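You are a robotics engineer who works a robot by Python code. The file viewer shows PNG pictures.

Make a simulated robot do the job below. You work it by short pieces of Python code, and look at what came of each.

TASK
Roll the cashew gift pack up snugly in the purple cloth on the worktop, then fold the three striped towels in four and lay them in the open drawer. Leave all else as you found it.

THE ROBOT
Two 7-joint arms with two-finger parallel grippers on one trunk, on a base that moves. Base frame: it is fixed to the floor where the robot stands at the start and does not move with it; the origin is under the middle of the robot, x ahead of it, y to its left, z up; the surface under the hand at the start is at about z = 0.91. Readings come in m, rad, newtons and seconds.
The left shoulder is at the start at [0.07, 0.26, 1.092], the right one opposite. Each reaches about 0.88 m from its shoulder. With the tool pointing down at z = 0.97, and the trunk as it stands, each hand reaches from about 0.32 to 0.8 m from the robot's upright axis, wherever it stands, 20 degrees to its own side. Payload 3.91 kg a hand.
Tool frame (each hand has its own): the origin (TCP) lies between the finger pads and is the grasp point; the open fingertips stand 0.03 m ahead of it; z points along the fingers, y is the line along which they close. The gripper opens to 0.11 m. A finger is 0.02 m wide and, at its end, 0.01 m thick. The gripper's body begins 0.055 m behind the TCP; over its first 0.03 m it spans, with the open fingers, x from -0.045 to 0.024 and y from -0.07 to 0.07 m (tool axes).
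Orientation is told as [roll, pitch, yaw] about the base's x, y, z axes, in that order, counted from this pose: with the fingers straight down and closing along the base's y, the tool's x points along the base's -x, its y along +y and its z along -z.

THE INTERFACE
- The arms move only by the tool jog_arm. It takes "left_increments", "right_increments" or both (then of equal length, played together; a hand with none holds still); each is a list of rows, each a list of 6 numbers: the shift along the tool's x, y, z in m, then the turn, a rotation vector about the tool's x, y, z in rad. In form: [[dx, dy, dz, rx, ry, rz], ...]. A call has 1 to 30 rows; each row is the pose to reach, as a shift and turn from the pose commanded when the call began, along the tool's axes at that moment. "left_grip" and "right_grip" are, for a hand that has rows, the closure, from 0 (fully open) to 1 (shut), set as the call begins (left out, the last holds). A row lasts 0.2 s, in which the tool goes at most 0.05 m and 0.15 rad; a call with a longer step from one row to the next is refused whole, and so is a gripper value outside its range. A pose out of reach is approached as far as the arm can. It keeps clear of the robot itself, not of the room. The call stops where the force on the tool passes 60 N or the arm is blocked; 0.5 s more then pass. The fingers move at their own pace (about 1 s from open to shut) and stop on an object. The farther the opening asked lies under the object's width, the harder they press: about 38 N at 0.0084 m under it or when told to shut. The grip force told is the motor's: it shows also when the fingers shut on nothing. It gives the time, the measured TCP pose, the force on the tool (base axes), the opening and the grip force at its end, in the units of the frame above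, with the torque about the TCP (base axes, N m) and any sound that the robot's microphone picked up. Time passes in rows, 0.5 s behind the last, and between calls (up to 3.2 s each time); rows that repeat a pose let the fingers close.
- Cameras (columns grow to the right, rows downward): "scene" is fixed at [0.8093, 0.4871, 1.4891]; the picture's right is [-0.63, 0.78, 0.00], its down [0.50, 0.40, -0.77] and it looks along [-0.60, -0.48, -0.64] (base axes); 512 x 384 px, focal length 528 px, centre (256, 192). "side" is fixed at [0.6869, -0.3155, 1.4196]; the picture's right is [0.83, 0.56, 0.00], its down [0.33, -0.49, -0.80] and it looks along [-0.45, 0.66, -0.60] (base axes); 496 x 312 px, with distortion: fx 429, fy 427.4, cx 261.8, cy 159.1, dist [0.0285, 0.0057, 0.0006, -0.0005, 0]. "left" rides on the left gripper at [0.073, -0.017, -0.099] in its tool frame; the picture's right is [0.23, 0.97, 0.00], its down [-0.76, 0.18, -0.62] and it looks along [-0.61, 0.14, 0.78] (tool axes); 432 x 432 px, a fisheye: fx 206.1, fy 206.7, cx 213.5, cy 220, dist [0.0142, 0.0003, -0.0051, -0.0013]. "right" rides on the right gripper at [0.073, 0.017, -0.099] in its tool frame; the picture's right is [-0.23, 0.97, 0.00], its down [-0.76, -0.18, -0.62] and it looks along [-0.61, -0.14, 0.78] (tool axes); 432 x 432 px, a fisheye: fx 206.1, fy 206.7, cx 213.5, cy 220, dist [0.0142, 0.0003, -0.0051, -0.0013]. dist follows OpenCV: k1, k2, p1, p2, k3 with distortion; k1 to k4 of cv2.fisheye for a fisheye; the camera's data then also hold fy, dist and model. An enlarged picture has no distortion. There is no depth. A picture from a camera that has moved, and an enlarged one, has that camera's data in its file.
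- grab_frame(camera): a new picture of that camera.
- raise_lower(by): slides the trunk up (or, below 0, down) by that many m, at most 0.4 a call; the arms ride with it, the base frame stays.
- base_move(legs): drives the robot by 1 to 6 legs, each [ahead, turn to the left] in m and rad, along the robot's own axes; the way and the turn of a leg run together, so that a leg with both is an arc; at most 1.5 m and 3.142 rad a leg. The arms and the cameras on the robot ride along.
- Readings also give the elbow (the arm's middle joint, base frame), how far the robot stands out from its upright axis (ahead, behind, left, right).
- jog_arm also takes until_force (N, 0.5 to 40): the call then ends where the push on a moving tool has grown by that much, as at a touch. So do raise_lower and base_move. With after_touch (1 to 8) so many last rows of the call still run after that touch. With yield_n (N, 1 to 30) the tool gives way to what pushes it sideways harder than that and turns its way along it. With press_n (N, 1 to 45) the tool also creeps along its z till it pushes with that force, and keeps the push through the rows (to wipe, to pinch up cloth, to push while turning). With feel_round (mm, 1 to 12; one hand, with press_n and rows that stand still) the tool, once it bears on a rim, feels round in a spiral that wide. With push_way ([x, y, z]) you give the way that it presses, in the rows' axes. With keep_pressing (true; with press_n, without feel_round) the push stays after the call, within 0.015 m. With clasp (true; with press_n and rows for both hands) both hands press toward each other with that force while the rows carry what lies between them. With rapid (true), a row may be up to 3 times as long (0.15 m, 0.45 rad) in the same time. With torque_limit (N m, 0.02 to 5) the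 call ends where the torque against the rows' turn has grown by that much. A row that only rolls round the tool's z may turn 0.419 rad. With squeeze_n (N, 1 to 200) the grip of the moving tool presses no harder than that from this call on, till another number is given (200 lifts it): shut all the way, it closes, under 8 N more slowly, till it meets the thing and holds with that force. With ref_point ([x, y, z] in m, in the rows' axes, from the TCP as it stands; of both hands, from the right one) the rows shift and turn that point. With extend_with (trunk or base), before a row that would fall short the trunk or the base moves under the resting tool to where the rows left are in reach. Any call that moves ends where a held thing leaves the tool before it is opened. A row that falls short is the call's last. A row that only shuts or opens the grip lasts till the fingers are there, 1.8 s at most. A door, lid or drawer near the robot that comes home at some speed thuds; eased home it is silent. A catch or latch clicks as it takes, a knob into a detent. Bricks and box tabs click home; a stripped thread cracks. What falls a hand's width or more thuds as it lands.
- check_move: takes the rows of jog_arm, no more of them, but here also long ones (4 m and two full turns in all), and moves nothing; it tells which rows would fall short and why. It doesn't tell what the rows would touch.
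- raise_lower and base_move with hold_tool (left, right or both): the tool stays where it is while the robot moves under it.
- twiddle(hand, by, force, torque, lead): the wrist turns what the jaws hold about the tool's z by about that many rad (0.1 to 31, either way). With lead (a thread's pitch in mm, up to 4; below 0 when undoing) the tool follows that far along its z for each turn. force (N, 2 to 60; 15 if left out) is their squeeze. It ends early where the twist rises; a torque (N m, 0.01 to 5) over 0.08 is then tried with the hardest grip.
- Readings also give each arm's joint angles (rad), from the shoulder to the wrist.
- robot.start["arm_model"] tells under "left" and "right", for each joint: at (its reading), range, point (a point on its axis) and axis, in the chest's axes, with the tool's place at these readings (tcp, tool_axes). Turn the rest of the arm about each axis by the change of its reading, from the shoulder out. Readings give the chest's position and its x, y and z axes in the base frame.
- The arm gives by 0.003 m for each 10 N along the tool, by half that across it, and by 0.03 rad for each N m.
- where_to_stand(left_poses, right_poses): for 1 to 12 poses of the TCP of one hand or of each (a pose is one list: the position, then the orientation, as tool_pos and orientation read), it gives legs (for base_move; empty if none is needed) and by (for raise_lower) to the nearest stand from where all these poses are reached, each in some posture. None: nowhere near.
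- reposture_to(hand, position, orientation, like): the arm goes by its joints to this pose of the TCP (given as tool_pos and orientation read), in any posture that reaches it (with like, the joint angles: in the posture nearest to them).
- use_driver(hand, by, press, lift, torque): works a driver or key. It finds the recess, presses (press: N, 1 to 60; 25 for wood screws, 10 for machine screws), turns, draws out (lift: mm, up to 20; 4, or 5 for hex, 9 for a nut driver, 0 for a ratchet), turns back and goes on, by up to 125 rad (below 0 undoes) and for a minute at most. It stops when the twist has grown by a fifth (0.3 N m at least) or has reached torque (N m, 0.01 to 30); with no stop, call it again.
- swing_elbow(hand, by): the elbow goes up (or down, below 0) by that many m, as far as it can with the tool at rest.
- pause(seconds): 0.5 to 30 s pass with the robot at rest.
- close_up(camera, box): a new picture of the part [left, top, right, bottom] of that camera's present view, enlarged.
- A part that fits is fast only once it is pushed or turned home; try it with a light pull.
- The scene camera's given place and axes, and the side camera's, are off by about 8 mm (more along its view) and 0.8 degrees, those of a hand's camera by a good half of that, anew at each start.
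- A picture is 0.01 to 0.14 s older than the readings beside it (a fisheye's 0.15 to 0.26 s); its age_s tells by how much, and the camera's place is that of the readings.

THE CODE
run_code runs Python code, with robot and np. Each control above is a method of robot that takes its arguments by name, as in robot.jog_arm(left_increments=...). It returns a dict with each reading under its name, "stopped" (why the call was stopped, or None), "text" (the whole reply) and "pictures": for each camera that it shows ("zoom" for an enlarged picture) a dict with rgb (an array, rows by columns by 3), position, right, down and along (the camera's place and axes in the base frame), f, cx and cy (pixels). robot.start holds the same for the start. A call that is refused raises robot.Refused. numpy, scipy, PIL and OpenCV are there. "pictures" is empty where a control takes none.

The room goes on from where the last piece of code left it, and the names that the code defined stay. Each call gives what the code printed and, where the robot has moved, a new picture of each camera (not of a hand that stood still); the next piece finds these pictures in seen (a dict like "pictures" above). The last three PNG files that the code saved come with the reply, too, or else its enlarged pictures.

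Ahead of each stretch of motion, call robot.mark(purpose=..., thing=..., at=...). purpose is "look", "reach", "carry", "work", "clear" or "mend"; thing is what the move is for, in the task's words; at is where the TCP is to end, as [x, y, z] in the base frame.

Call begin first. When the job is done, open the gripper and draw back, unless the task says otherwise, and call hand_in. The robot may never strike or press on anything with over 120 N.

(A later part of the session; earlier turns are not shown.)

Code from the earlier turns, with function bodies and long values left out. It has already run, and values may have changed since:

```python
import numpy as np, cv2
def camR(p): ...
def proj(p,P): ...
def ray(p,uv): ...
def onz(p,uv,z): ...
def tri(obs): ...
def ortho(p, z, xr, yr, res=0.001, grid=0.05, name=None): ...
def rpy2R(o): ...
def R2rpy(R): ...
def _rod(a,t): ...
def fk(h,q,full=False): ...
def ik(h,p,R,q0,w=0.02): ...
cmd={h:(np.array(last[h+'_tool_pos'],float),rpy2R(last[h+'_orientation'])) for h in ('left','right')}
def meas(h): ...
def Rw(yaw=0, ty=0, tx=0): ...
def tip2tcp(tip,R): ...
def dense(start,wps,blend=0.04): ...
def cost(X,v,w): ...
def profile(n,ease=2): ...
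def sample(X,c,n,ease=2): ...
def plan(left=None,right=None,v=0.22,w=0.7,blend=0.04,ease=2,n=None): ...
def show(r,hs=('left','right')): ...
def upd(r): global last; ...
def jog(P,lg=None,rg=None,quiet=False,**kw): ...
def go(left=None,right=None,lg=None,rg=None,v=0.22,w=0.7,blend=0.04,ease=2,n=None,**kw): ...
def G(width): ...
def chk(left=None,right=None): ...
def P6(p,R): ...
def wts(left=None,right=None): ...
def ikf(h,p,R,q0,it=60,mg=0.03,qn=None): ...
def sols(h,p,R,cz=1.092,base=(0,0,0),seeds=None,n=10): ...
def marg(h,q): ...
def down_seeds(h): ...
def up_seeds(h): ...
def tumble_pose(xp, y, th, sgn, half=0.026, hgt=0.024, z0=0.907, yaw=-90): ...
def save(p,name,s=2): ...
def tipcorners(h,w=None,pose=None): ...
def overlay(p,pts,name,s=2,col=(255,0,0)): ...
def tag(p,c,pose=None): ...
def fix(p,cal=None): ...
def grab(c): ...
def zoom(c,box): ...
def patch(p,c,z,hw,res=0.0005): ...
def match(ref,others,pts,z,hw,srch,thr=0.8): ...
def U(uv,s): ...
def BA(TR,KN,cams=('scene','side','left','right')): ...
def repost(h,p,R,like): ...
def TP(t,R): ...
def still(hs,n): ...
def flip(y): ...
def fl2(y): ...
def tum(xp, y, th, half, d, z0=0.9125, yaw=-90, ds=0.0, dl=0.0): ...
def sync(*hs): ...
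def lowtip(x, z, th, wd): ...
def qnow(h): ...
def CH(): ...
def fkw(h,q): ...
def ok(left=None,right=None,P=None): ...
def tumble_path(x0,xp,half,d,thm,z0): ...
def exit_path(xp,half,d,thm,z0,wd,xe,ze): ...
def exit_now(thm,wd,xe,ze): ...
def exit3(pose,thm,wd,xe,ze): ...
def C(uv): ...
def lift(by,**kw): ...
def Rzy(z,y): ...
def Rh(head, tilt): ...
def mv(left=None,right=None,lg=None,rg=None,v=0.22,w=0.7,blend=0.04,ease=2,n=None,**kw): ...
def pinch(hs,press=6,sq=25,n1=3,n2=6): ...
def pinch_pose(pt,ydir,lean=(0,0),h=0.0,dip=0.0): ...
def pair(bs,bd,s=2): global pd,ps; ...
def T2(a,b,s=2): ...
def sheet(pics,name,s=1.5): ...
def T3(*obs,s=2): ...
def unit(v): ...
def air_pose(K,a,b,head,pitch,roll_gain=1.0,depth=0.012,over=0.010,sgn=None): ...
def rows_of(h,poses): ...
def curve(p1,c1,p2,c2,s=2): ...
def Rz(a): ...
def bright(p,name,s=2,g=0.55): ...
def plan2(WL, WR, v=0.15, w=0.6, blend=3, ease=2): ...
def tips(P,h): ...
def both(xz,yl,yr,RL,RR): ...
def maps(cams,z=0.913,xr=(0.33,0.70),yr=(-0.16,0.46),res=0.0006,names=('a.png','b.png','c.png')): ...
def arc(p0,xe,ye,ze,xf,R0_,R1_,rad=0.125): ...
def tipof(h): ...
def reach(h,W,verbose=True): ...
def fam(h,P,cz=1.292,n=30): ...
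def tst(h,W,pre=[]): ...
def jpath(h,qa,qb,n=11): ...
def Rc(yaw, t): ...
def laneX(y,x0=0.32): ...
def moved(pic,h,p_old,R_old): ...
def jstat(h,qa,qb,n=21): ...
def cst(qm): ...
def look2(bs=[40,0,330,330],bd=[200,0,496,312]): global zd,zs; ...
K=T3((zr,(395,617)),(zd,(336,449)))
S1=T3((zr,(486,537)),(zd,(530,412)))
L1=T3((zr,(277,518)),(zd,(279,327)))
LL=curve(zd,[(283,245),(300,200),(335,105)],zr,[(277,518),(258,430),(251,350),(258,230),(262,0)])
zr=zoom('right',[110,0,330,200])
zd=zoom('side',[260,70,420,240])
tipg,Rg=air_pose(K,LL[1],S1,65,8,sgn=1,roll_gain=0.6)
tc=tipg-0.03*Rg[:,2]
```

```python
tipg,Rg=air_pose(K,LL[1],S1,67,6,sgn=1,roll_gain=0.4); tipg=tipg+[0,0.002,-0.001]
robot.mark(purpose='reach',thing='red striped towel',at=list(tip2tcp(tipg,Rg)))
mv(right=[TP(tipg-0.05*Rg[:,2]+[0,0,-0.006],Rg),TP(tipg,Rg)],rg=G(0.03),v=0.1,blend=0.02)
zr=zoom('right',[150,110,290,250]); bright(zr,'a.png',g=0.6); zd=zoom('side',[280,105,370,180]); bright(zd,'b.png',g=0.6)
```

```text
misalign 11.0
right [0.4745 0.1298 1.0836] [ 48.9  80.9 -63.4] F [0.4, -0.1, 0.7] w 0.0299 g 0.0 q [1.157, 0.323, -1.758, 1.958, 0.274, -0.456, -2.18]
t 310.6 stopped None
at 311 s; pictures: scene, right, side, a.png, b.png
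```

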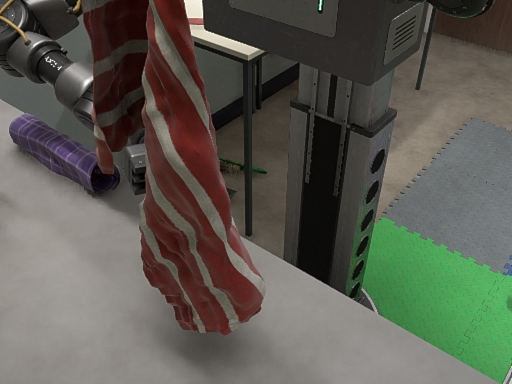

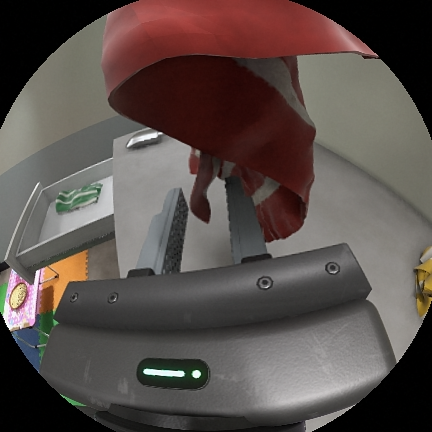

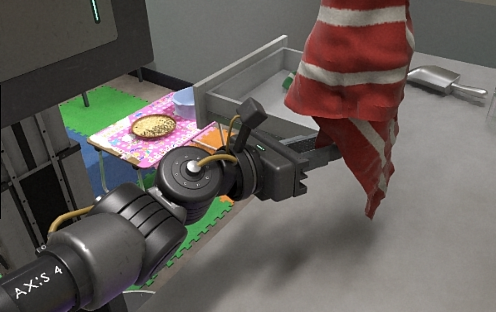

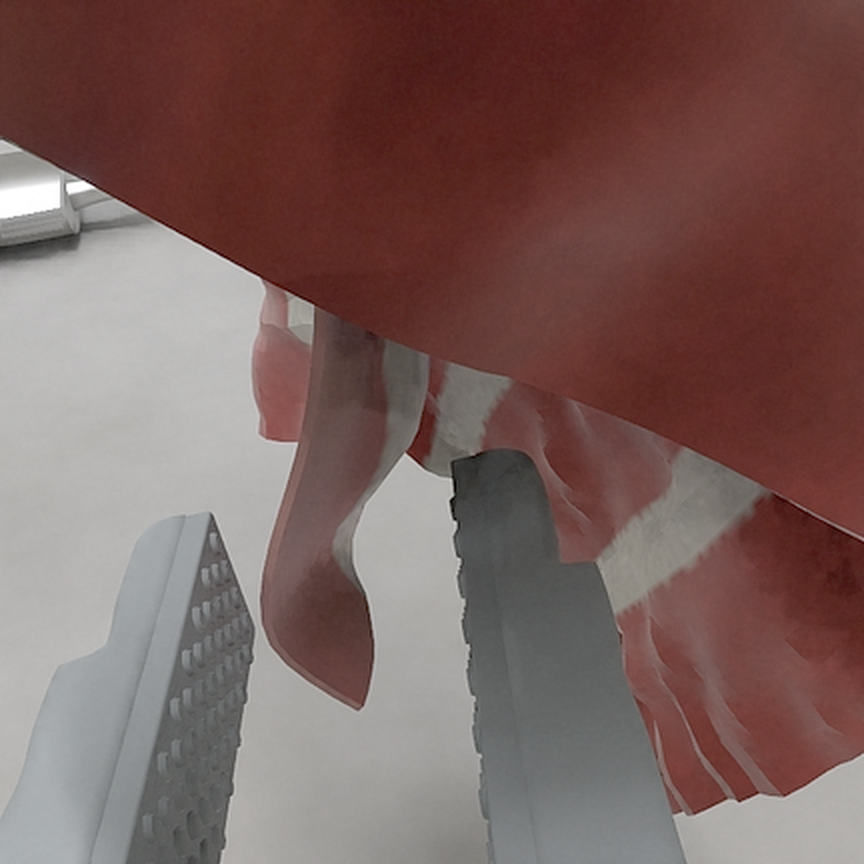

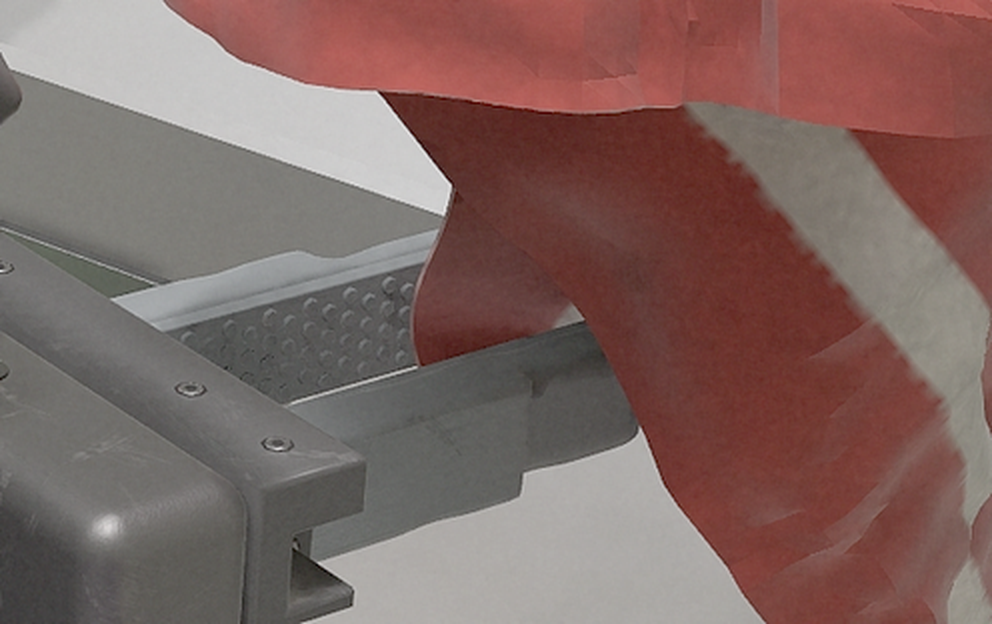

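```python
robot.mark(purpose='work',thing='red striped towel',at=list(cmd['right'][0]))
r=jog(still(['right'],1),rg=1)
def Rx_(yaw,t):
    # camera side by yaw; fingers lean away from the camera side by t degrees (t<0: towards it)
    R=Rw(yaw); x=R[:,0]; z=np.array([0,0,-1.]); a=np.radians(t)
    return Rzy(z*np.cos(a)-x*np.sin(a),R[:,1])
print(np.allclose(Rx_(-90,-30),Rw(-90,0,30)))
seeds=[np.array([j1,j2,j3,1.4,j5,j6,-2.0]) for j1,j2,j3,j5,j6 in ((2.5,0.3,-2.0,-1.2,1.0),(2.2,0.0,-2.3,-0.5,1.0),(2.0,0.4,-1.7,-1.2,0.5))]
for cz in (1.292,1.425):
  for pos in ([0.50,0.10,1.44],[0.58,0.08,1.44],[0.52,-0.02,1.44]):
    for yaw in (-110,-90,-60,-30):
        row=[]
        for t in (-30,-15,0,15,30,45):
            P=TP(pos,Rx_(yaw,t)); S=[q for q in sols('right',P[0],P[1],cz=cz,seeds=seeds) if q[2]<0 and q[1]<1.5]
            row.append(f'{max(marg("right",q) for q in S):.2f}' if S else ' -- ')
        print(cz,pos,yaw,row)
```

```text
right [0.4748 0.1299 1.0834] [ 48.8  80.9 -63.5] F [0.5, -0.2, 0.5] w 0.0019 g 38.2 q [1.157, 0.323, -1.758, 1.957, 0.274, -0.456, -2.178]
t 311.6 stopped None
True
1.292 [0.5, 0.1, 1.44] -110 ['0.41', '0.10', ' -- ', ' -- ', ' -- ', ' -- ']
1.292 [0.5, 0.1, 1.44] -90 ['0.38', '0.10', ' -- ', ' -- ', ' -- ', ' -- ']
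1.292 [0.5, 0.1, 1.44] -60 ['0.24', '0.05', ' -- ', ' -- ', ' -- ', ' -- ']
1.292 [0.5, 0.1, 1.44] -30 [' -- ', '0.03', ' -- ', ' -- ', ' -- ', ' -- ']
1.292 [0.58, 0.08, 1.44] -110 ['0.30', ' -- ', ' -- ', ' -- ', ' -- ', ' -- ']
1.292 [0.58, 0.08, 1.44] -90 ['0.24', ' -- ', ' -- ', ' -- ', ' -- ', ' -- ']
1.292 [0.58, 0.08, 1.44] -60 [' -- ', ' -- ', ' -- ', ' -- ', ' -- ', ' -- ']
1.292 [0.58, 0.08, 1.44] -30 [' -- ', ' -- ', ' -- ', ' -- ', ' -- ', ' -- ']
1.292 [0.52, -0.02, 1.44] -110 ['0.37', '0.28', ' -- ', ' -- ', ' -- ', ' -- ']
1.292 [0.52, -0.02, 1.44] -90 ['0.40', '0.20', ' -- ', ' -- ', ' -- ', ' -- ']
1.292 [0.52, -0.02, 1.44] -60 ['0.27', '0.06', ' -- ', ' -- ', ' -- ', ' -- ']
1.292 [0.52, -0.02, 1.44] -30 [' -- ', '0.03', ' -- ', ' -- ', '0.04', '0.07']
1.425 [0.5, 0.1, 1.44] -110 ['0.50', '0.28', ' -- ', ' -- ', ' -- ', ' -- ']
1.425 [0.5, 0.1, 1.44] -90 ['0.49', '0.27', ' -- ', ' -- ', ' -- ', ' -- ']
1.425 [0.5, 0.1, 1.44] -60 ['0.37', '0.20', ' -- ', ' -- ', ' -- ', ' -- ']
1.425 [0.5, 0.1, 1.44] -30 ['0.16', '0.09', ' -- ', ' -- ', ' -- ', ' -- ']
1.425 [0.58, 0.08, 1.44] -110 ['0.45', '0.19', ' -- ', ' -- ', ' -- ', ' -- ']
1.425 [0.58, 0.08, 1.44] -90 ['0.41', '0.16', ' -- ', ' -- ', ' -- ', ' -- ']
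1.425 [0.58, 0.08, 1.44] -60 ['0.24', '0.08', ' -- ', ' -- ', ' -- ', ' -- ']
1.425 [0.58, 0.08, 1.44] -30 [' -- ', ' -- ', ' -- ', ' -- ', ' -- ', ' -- ']
1.425 [0.52, -0.02, 1.44] -110 ['0.57', '0.49', '0.27', ' -- ', ' -- ', ' -- ']
1.425 [0.52, -0.02, 1.44] -90 ['0.56', '0.42', '0.23', ' -- ', ' -- ', ' -- ']
1.425 [0.52, -0.02, 1.44] -60 ['0.47', '0.39', '0.27', '0.10', ' -- ', ' -- ']
1.425 [0.52, -0.02, 1.44] -30 ['0.14', '0.19', '0.25', '0.23', '0.17', '0.06']
at 312 s; pictures: scene, right, side
```

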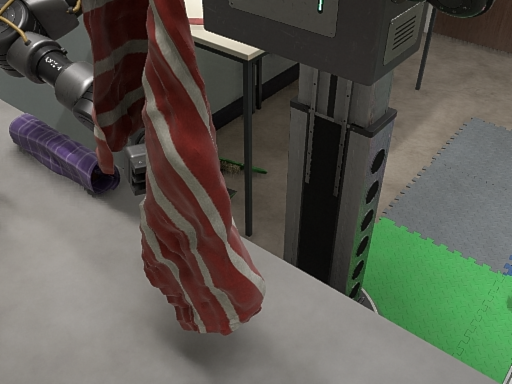

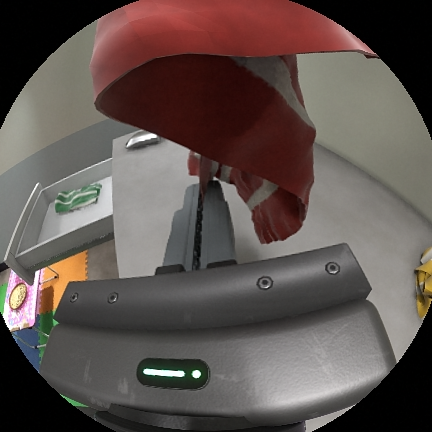

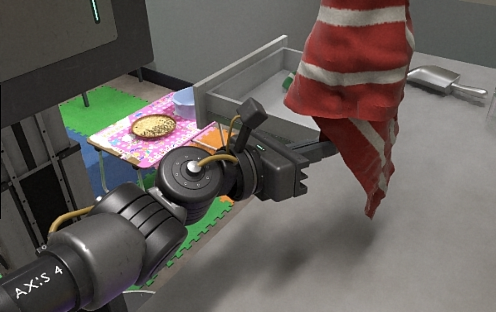

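```python
robot.mark(purpose='carry',thing='red striped towel',at=[0.50,0.10,1.475])
WL=[TP([0.53,0.215,1.42],Rw(-90,0,-32)),TP([0.525,0.29,1.35],Rw(-90,0,-32)),TP([0.50,0.31,1.26],Rw(-90,0,-36)),TP([0.48,0.28,1.20],Rw(-90,0,-42))]
WR=[TP([0.435,0.10,1.115],Rw(-105,0,76)),TP([0.44,0.0,1.26],Rw(-98,-5,52)),TP([0.48,0.045,1.39],Rw(-92,-10,30)),TP([0.50,0.10,1.45],Rw(-90,-12,24))]
P=plan2(WL,WR,0.18,0.7)
print([round(np.linalg.norm((a[0]+0.03*a[1][:,2])-(b[0]+0.03*b[1][:,2])),3) for a,b in zip(P['left'],P['right'])])
if ok(P=P): jog(P)
look2([0,0,400,384],[150,0,496,312])
```

```text
[np.float64(0.362), np.float64(0.355), np.float64(0.346), np.float64(0.341), np.float64(0.331), np.float64(0.314), np.float64(0.3), np.float64(0.295), np.float64(0.3), np.float64(0.305), np.float64(0.297), np.float64(0.285), np.float64(0.282), np.float64(0.287), np.float64(0.291), np.float64(0.294), np.float64(0.303), np.float64(0.309)]
left [0.4806 0.2992 1.2223] [  0.1 -41.8 -89.9] F [0.6, -1.2, 3.3] w 0.0026 g 38.2 q [2.267, 1.065, -2.103, 1.89, -0.873, 0.785, 1.126]
right [0.4943 0.0886 1.4757] [ 11.7  23.9 -89.8] F [-0.4, 1.3, -2.7] w 0.0019 g 38.3 q [2.608, -0.075, -1.92, 1.15, -0.941, 0.997, -1.445]
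t 315.8 stopped None
at 316 s; pictures: scene, right, left, side, a.png, b.png
```

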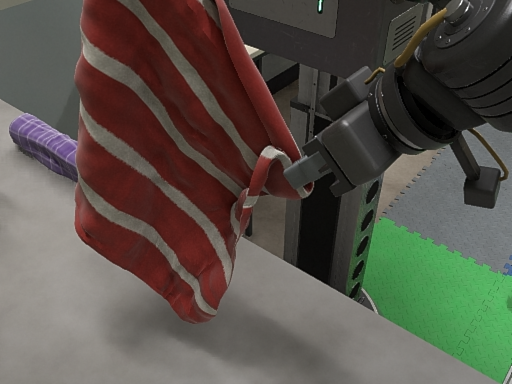

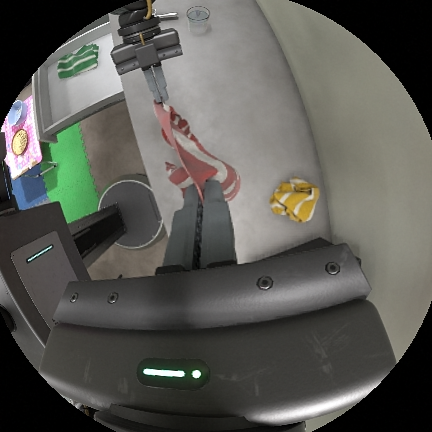

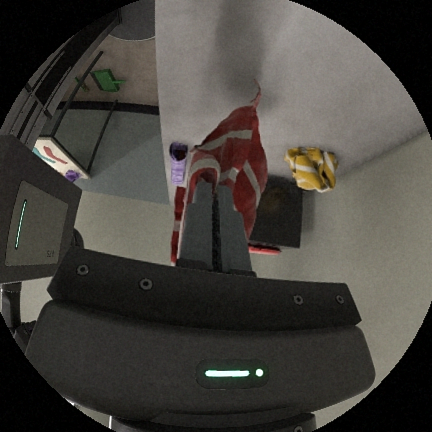

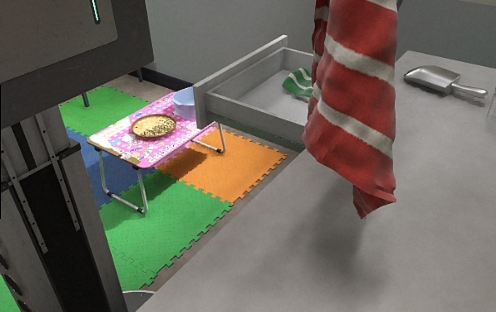

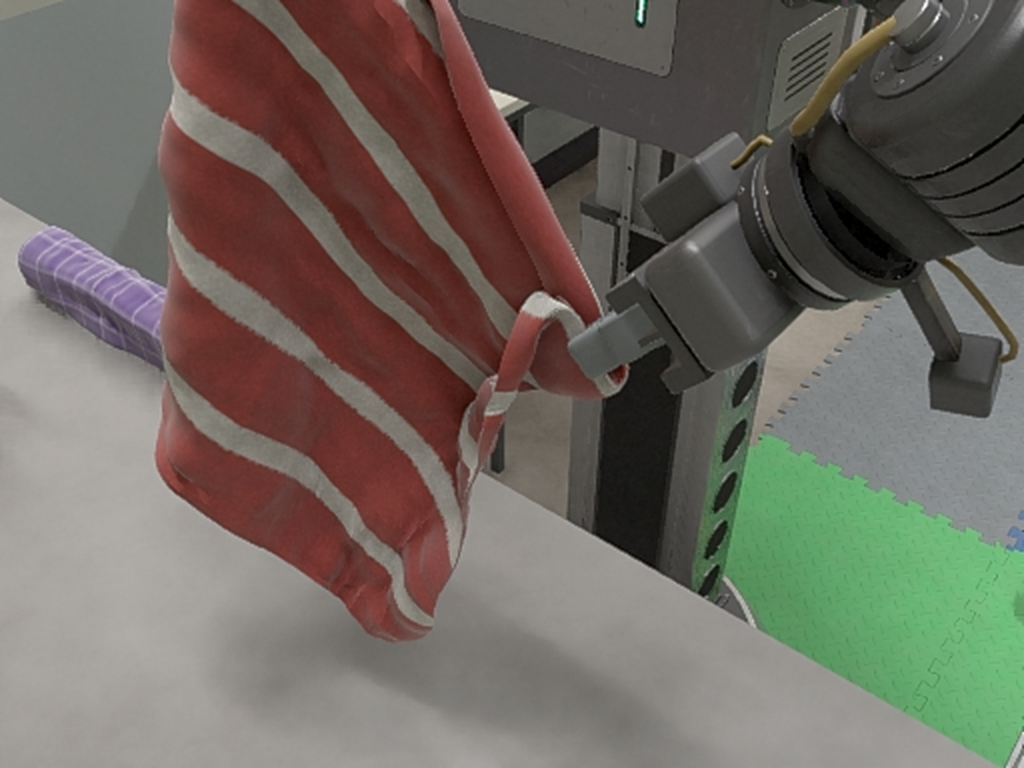

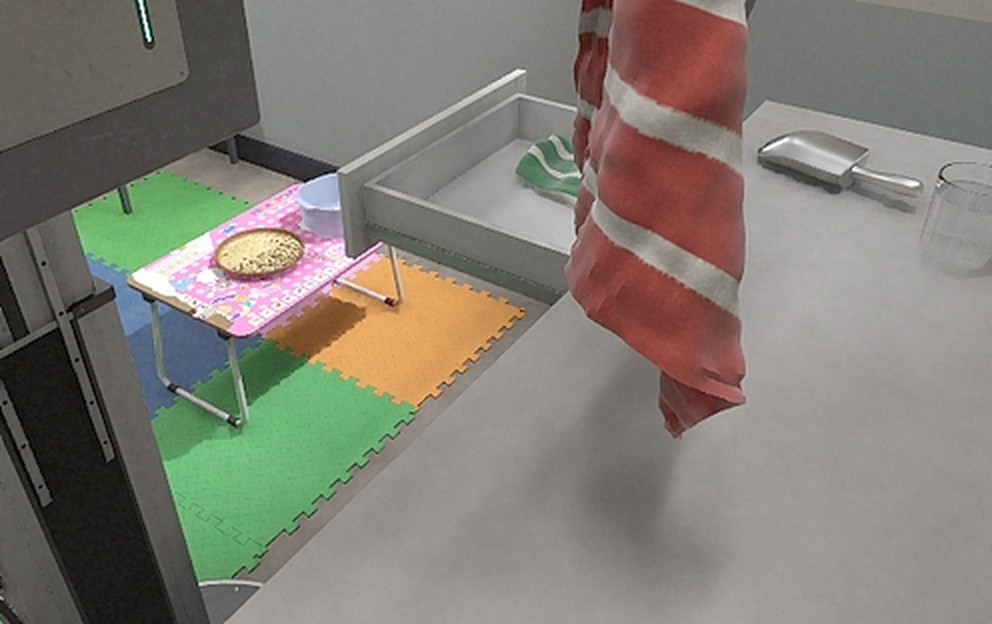

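```python
robot.mark(purpose='clear',thing='red striped towel',at=[0.50,0.37,1.09])
mv(left=[TP([0.482,0.255,1.195],Rw(-90,0,-42)),TP([0.49,0.30,1.20],Rw(-90,0,-48)),TP([0.50,0.36,1.17],Rw(-90,0,-58)),TP([0.50,0.345,1.07],Rw(-90,0,-72))],lg=G(0.04),v=0.12,blend=0.03)
look2([20,60,330,384],[230,40,480,290])
bright(grab('left'),'c.png',g=0.7)
```

```text
left [0.5005 0.3734 1.0787] [  0.1 -71.9 -90.4] F [1.1, -0.1, 2.7] w 0.0396 g 0.1 q [1.599, 1.199, -2.009, 1.508, -0.354, 1.157, 0.86]
t 319.0 stopped None
at 320 s; pictures: scene, left, side, a.png, b.png, c.png
```

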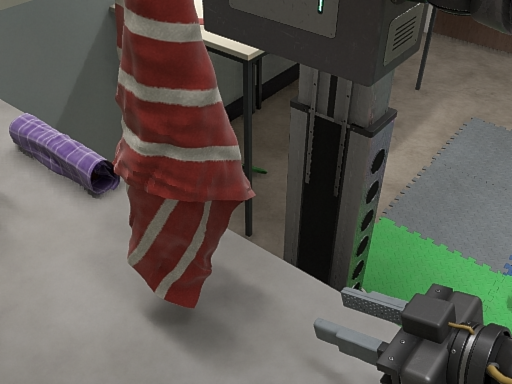

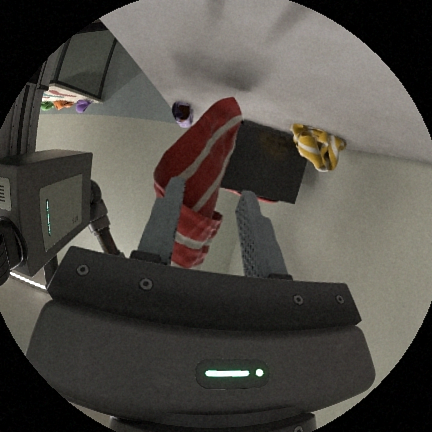

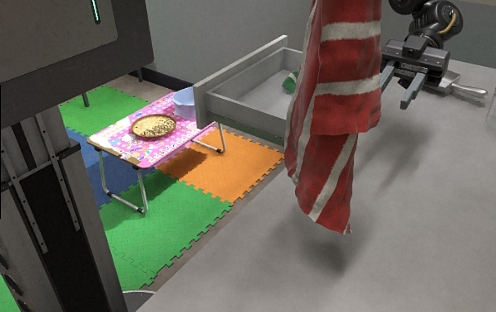

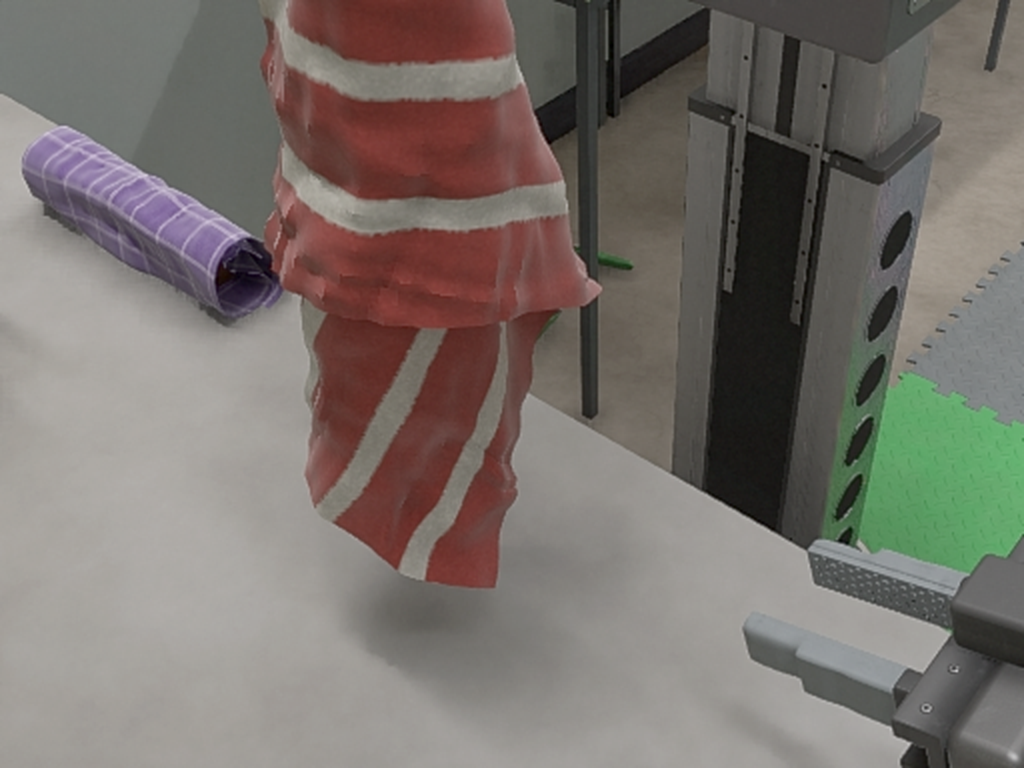

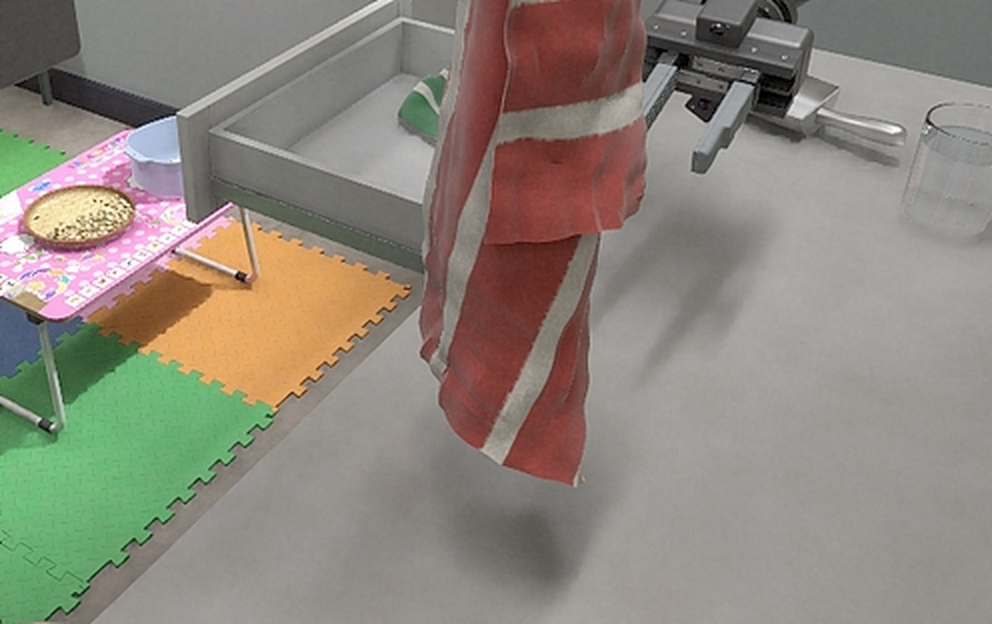

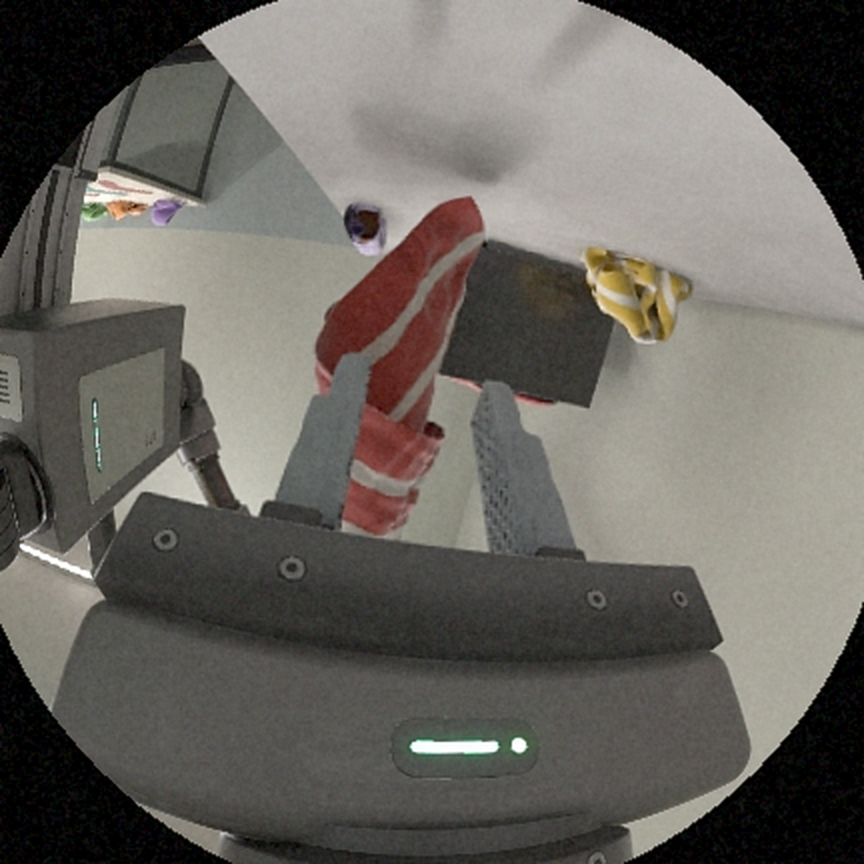

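```python
zl=zoom('left',[135,85,255,205]); zd=zoom('side',[265,120,375,245]); zs=zoom('scene',[95,170,255,320])
bright(zl,'a.png',g=0.55); bright(zd,'b.png',g=0.6); bright(zoom('right',[130,80,290,240]),'c.png',g=0.7)
```

```text
at 324 s; pictures: a.png, b.png, c.png
```

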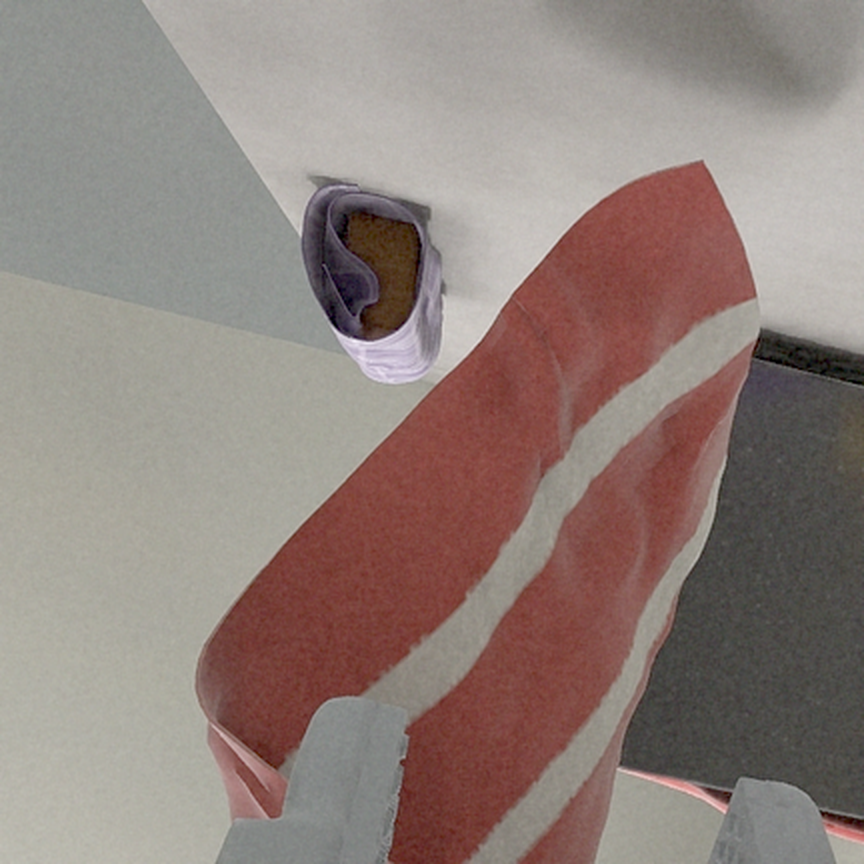

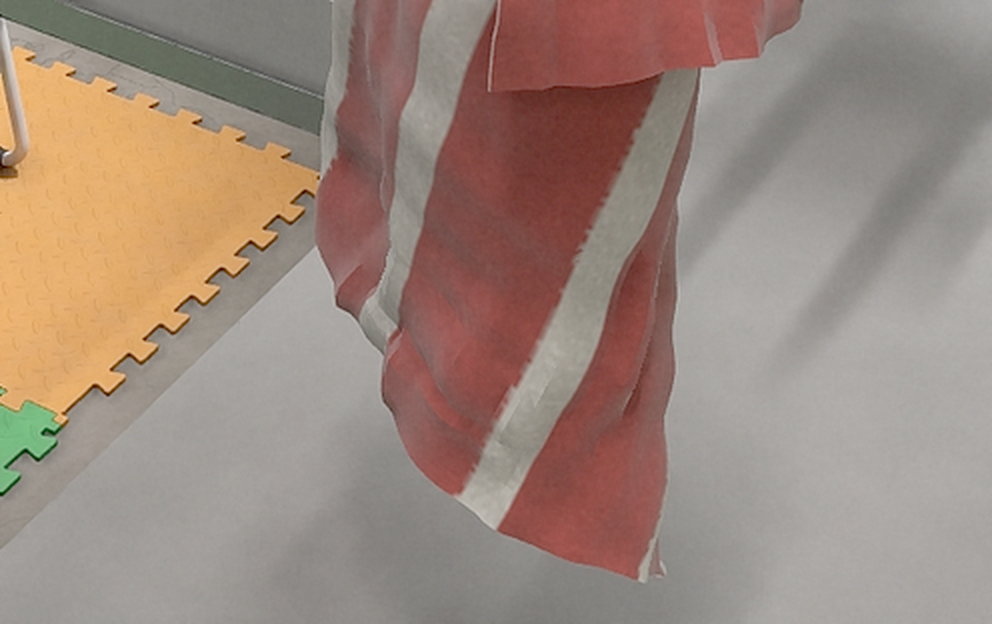

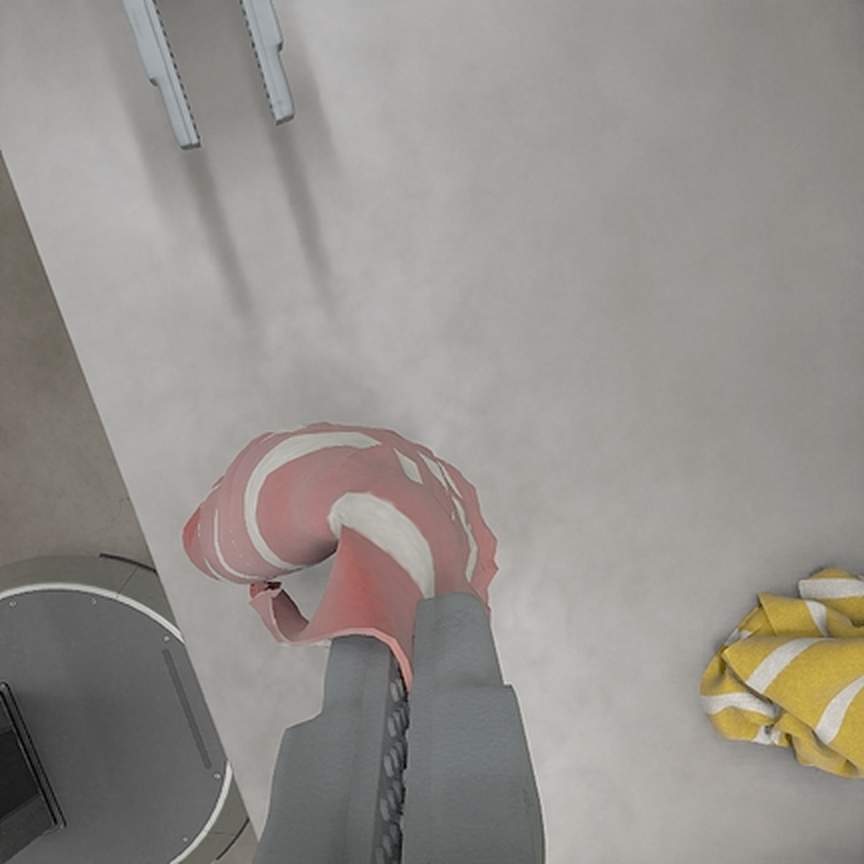

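```python
zr=zoom('right',[155,165,205,215]); bright(zr,'a.png',g=0.6)
for z in (1.0,1.03,1.06): print(z,[onz(zr,U(uv,2),z).round(3) for uv in [(432,432)]])
print(zr['position'])
ortho(zoom('right',[130,80,290,240]),1.03,(0.36,0.62),(-0.02,0.24),0.0003,0.05,name='b.png')
```

```text
1.0 [array([0.444, 0.094, 1.   ])]
1.03 [array([0.447, 0.095, 1.03 ])]
1.06 [array([0.45 , 0.096, 1.06 ])]
[0.4968 0.1145 1.5964]
at 326 s; pictures: a.png, b.png
```

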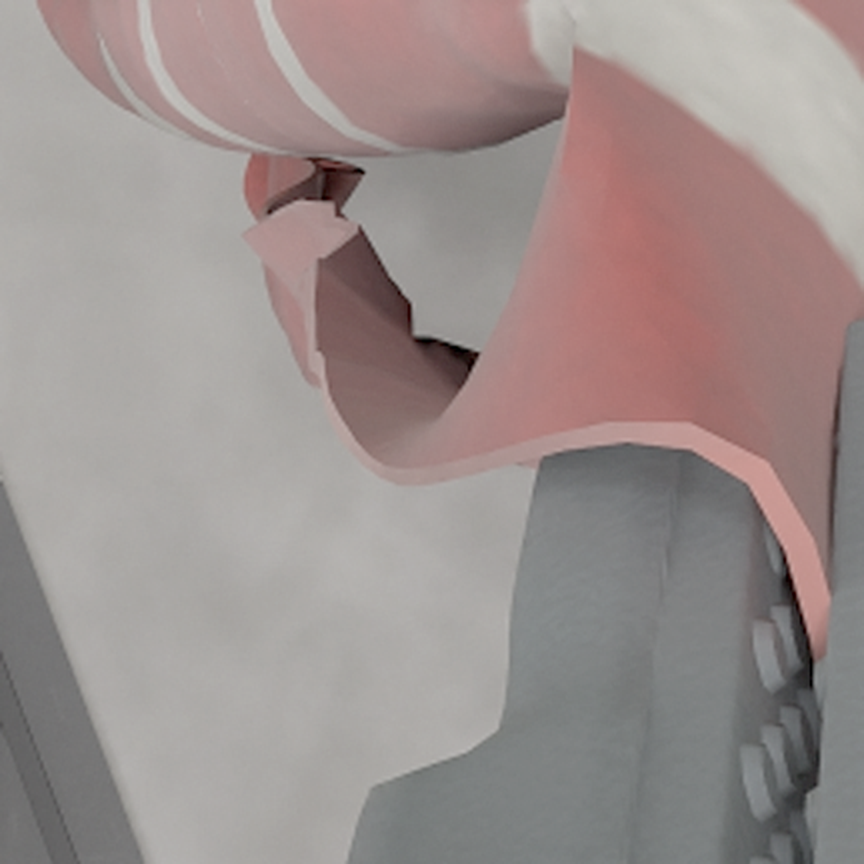

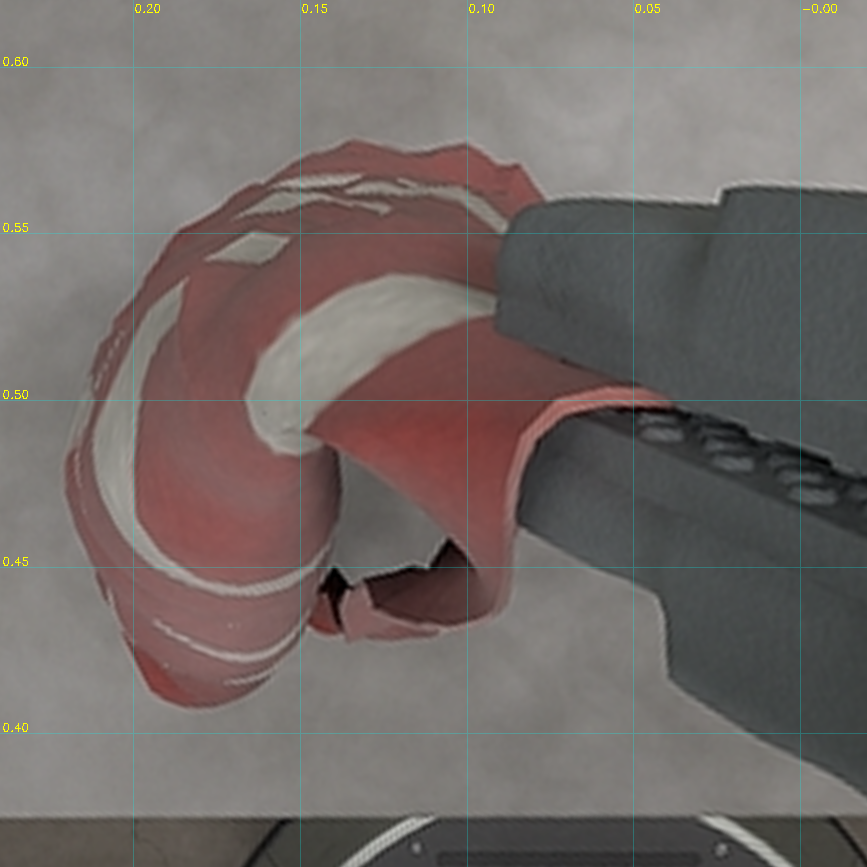

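```python
zl=zoom('left',[135,85,255,205]); zs=zoom('scene',[95,150,265,320]); bright(zs,'a.png',g=0.6); bright(zl,'b.png',g=0.55)
print(zl['position'])
for P_ in ([0.44,0.145,1.03],[0.44,0.145,1.06],[0.44,0.145,1.09],[0.44,0.145,1.12]): print(P_,2*proj(zl,np.array(P_)),2*proj(zd,np.array(P_)))
```

```text
[0.4842 0.4867 1.0356]
[0.44, 0.145, 1.03] [320.9521 432.3333] [377.7041 230.4995]
[0.44, 0.145, 1.06] [306.0426 550.1577] [383.631  148.6657]
[0.44, 0.145, 1.09] [292.0567 660.6826] [389.9055  62.0336]
[0.44, 0.145, 1.12] [278.9113 764.566 ] [396.559  -29.8316]
at 326 s; pictures: a.png, b.png
```

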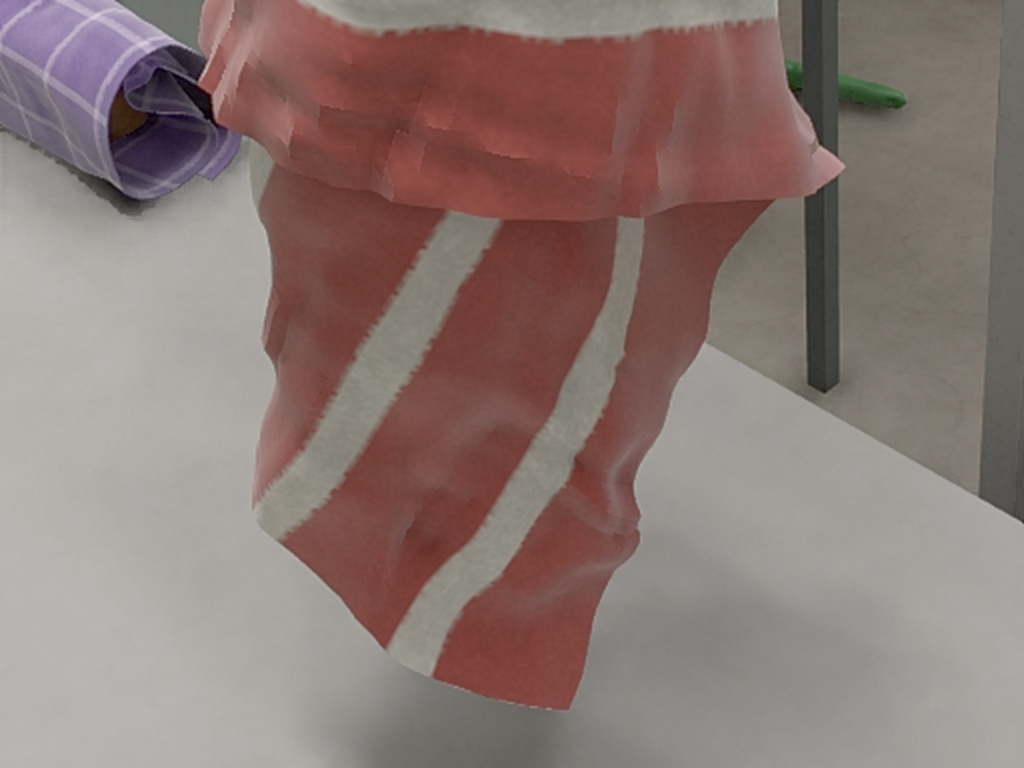

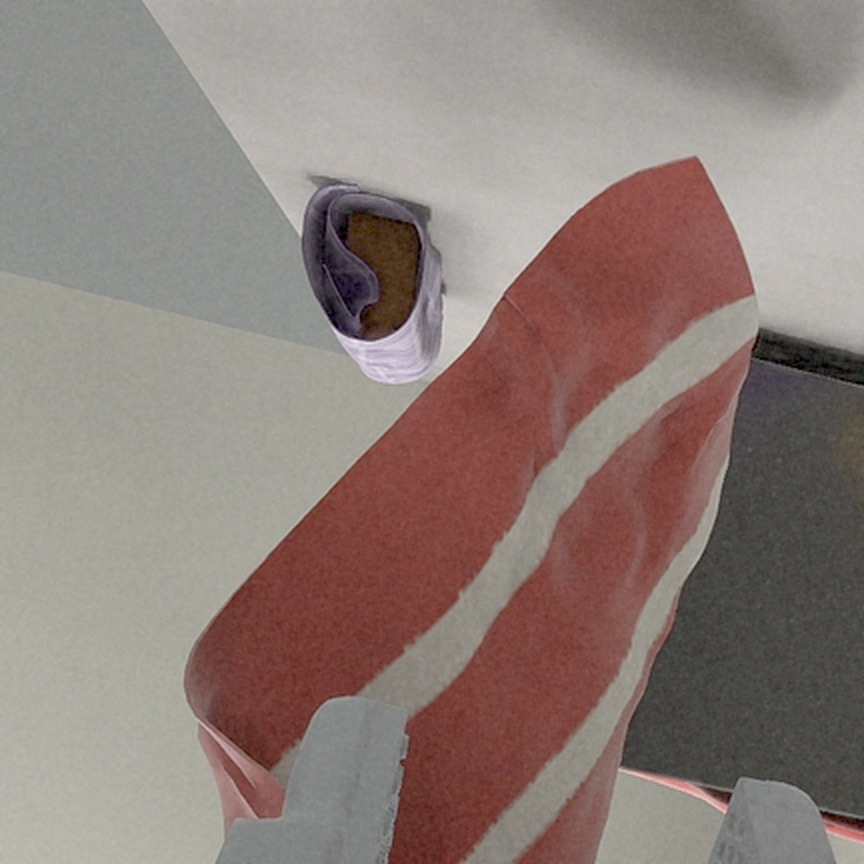

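```python
robot.mark(purpose='reach',thing='red striped towel',at=[0.52,0.32,1.16])
WR=[TP([0.505,0.095,1.448],Rw(-145,-8,24)),TP([0.51,0.09,1.445],Rw(-200,-4,24))]
WL=[TP([0.51,0.33,1.11],Rw(-90,0,-76)),TP([0.52,0.29,1.15],Rw(-90,0,-80))]
P=plan2(WL,WR,0.15,0.55)
if ok(P=P): jog(P,lg=G(0.032))
look2([60,20,320,300],[250,0,470,230])
bright(grab('left'),'c.png',g=0.7)
```

```text
left [0.521  0.3188 1.1544] [ -0.1 -79.4 -89.9] F [1.2, 0.1, 2.5] w 0.0316 g 0.1 q [1.522, 1.185, -1.754, 1.607, -0.25, 1.103, 1.127]
right [0.5079 0.0773 1.4722] [-23.9  -4.4 160.4] F [0.0, -0.3, -0.1] w 0.0019 g 38.6 q [2.529, -0.169, -1.946, 0.866, -1.23, 1.189, 0.11]
t 330.0 stopped None
at 331 s; pictures: scene, right, left, side, a.png, b.png, c.png
```

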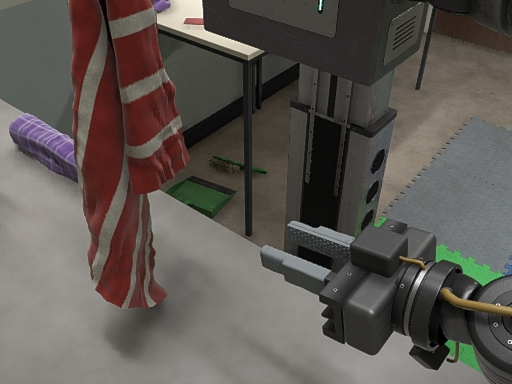

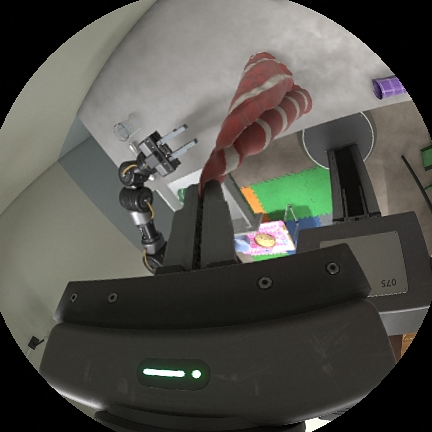

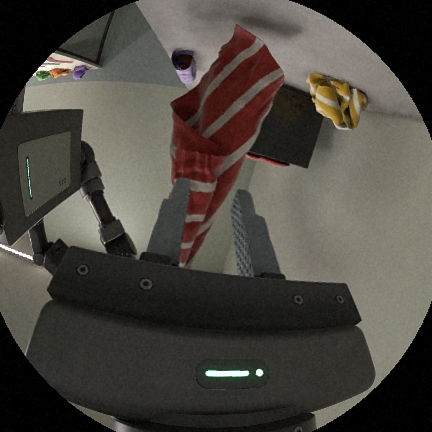

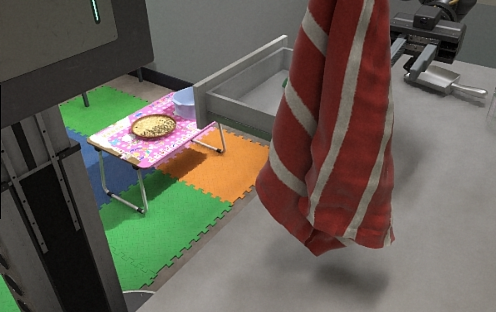

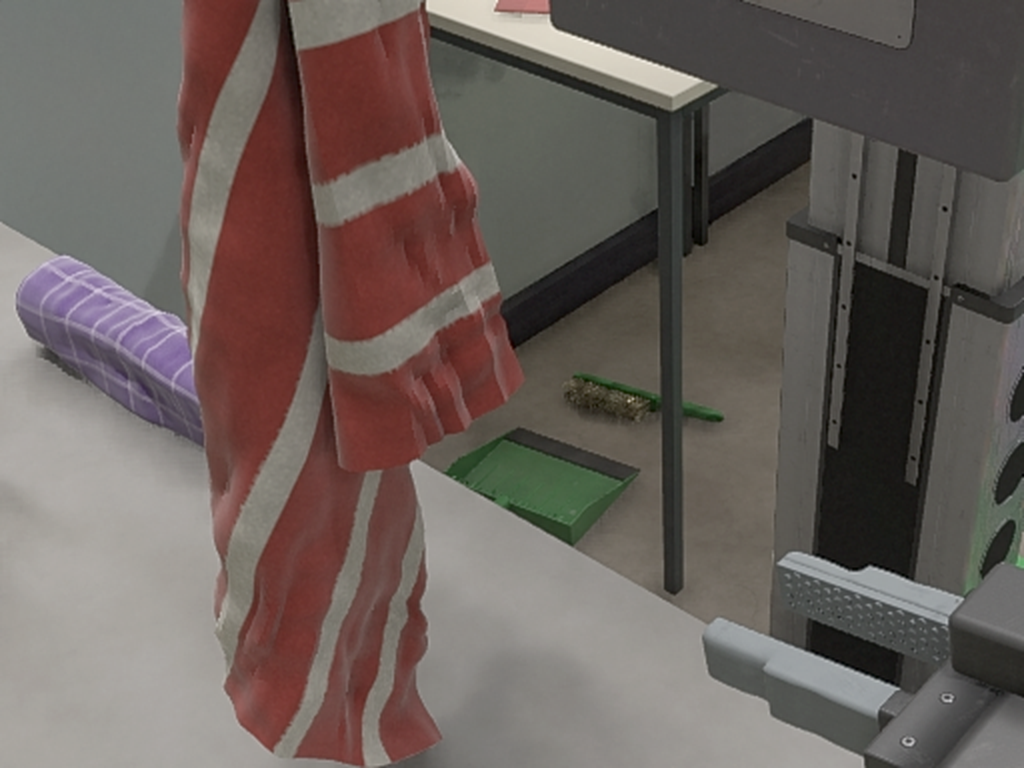

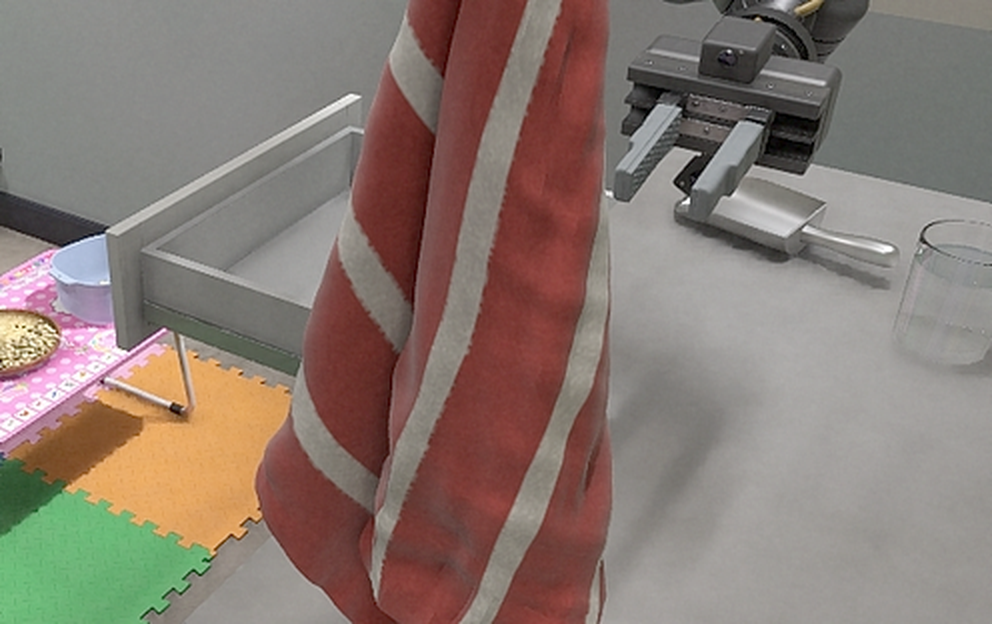

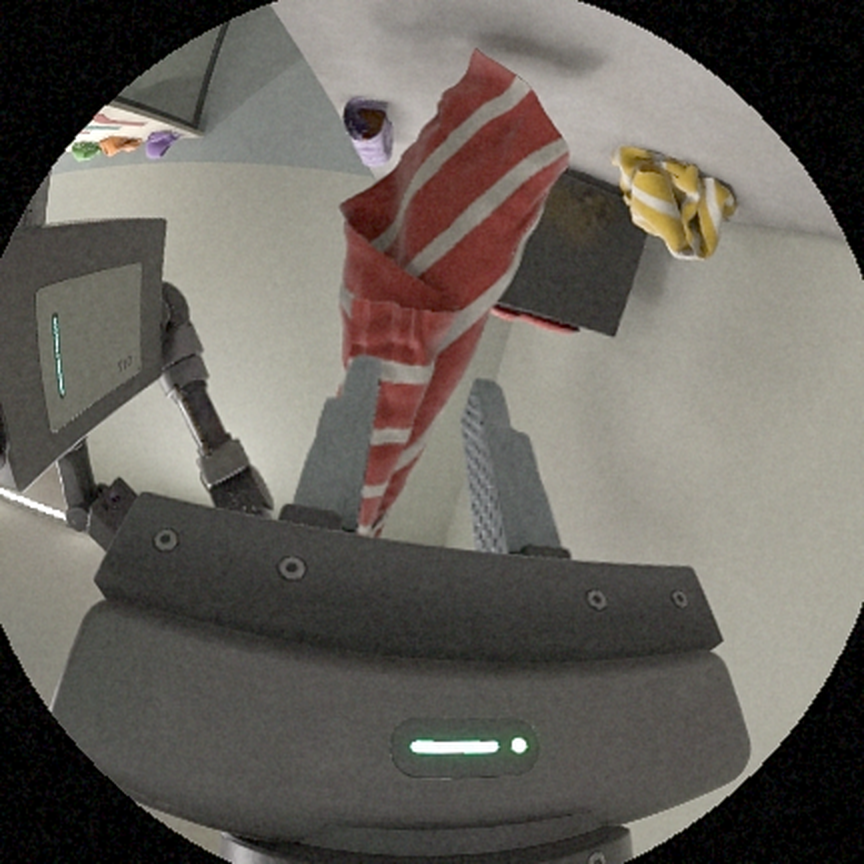

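```python
robot.mark(purpose='work',thing='red striped towel',at=[0.505,0.085,1.474])
mv(right=[TP([0.505,0.095,1.448],Rw(-142,-8,24))],w=0.5)
look2([60,20,320,300],[250,0,470,230])
bright(zoom('left',[140,60,300,220]),'c.png',g=0.7)
```

```text
right [0.501  0.0822 1.4752] [ -15.1   20.6 -146.3] F [-0.2, 0.1, -0.1] w 0.0019 g 37.7 q [2.604, -0.082, -2.004, 1.114, -0.841, 1.107, -0.517]
t 334.0 stopped None
at 335 s; pictures: scene, right, side, a.png, b.png, c.png
```

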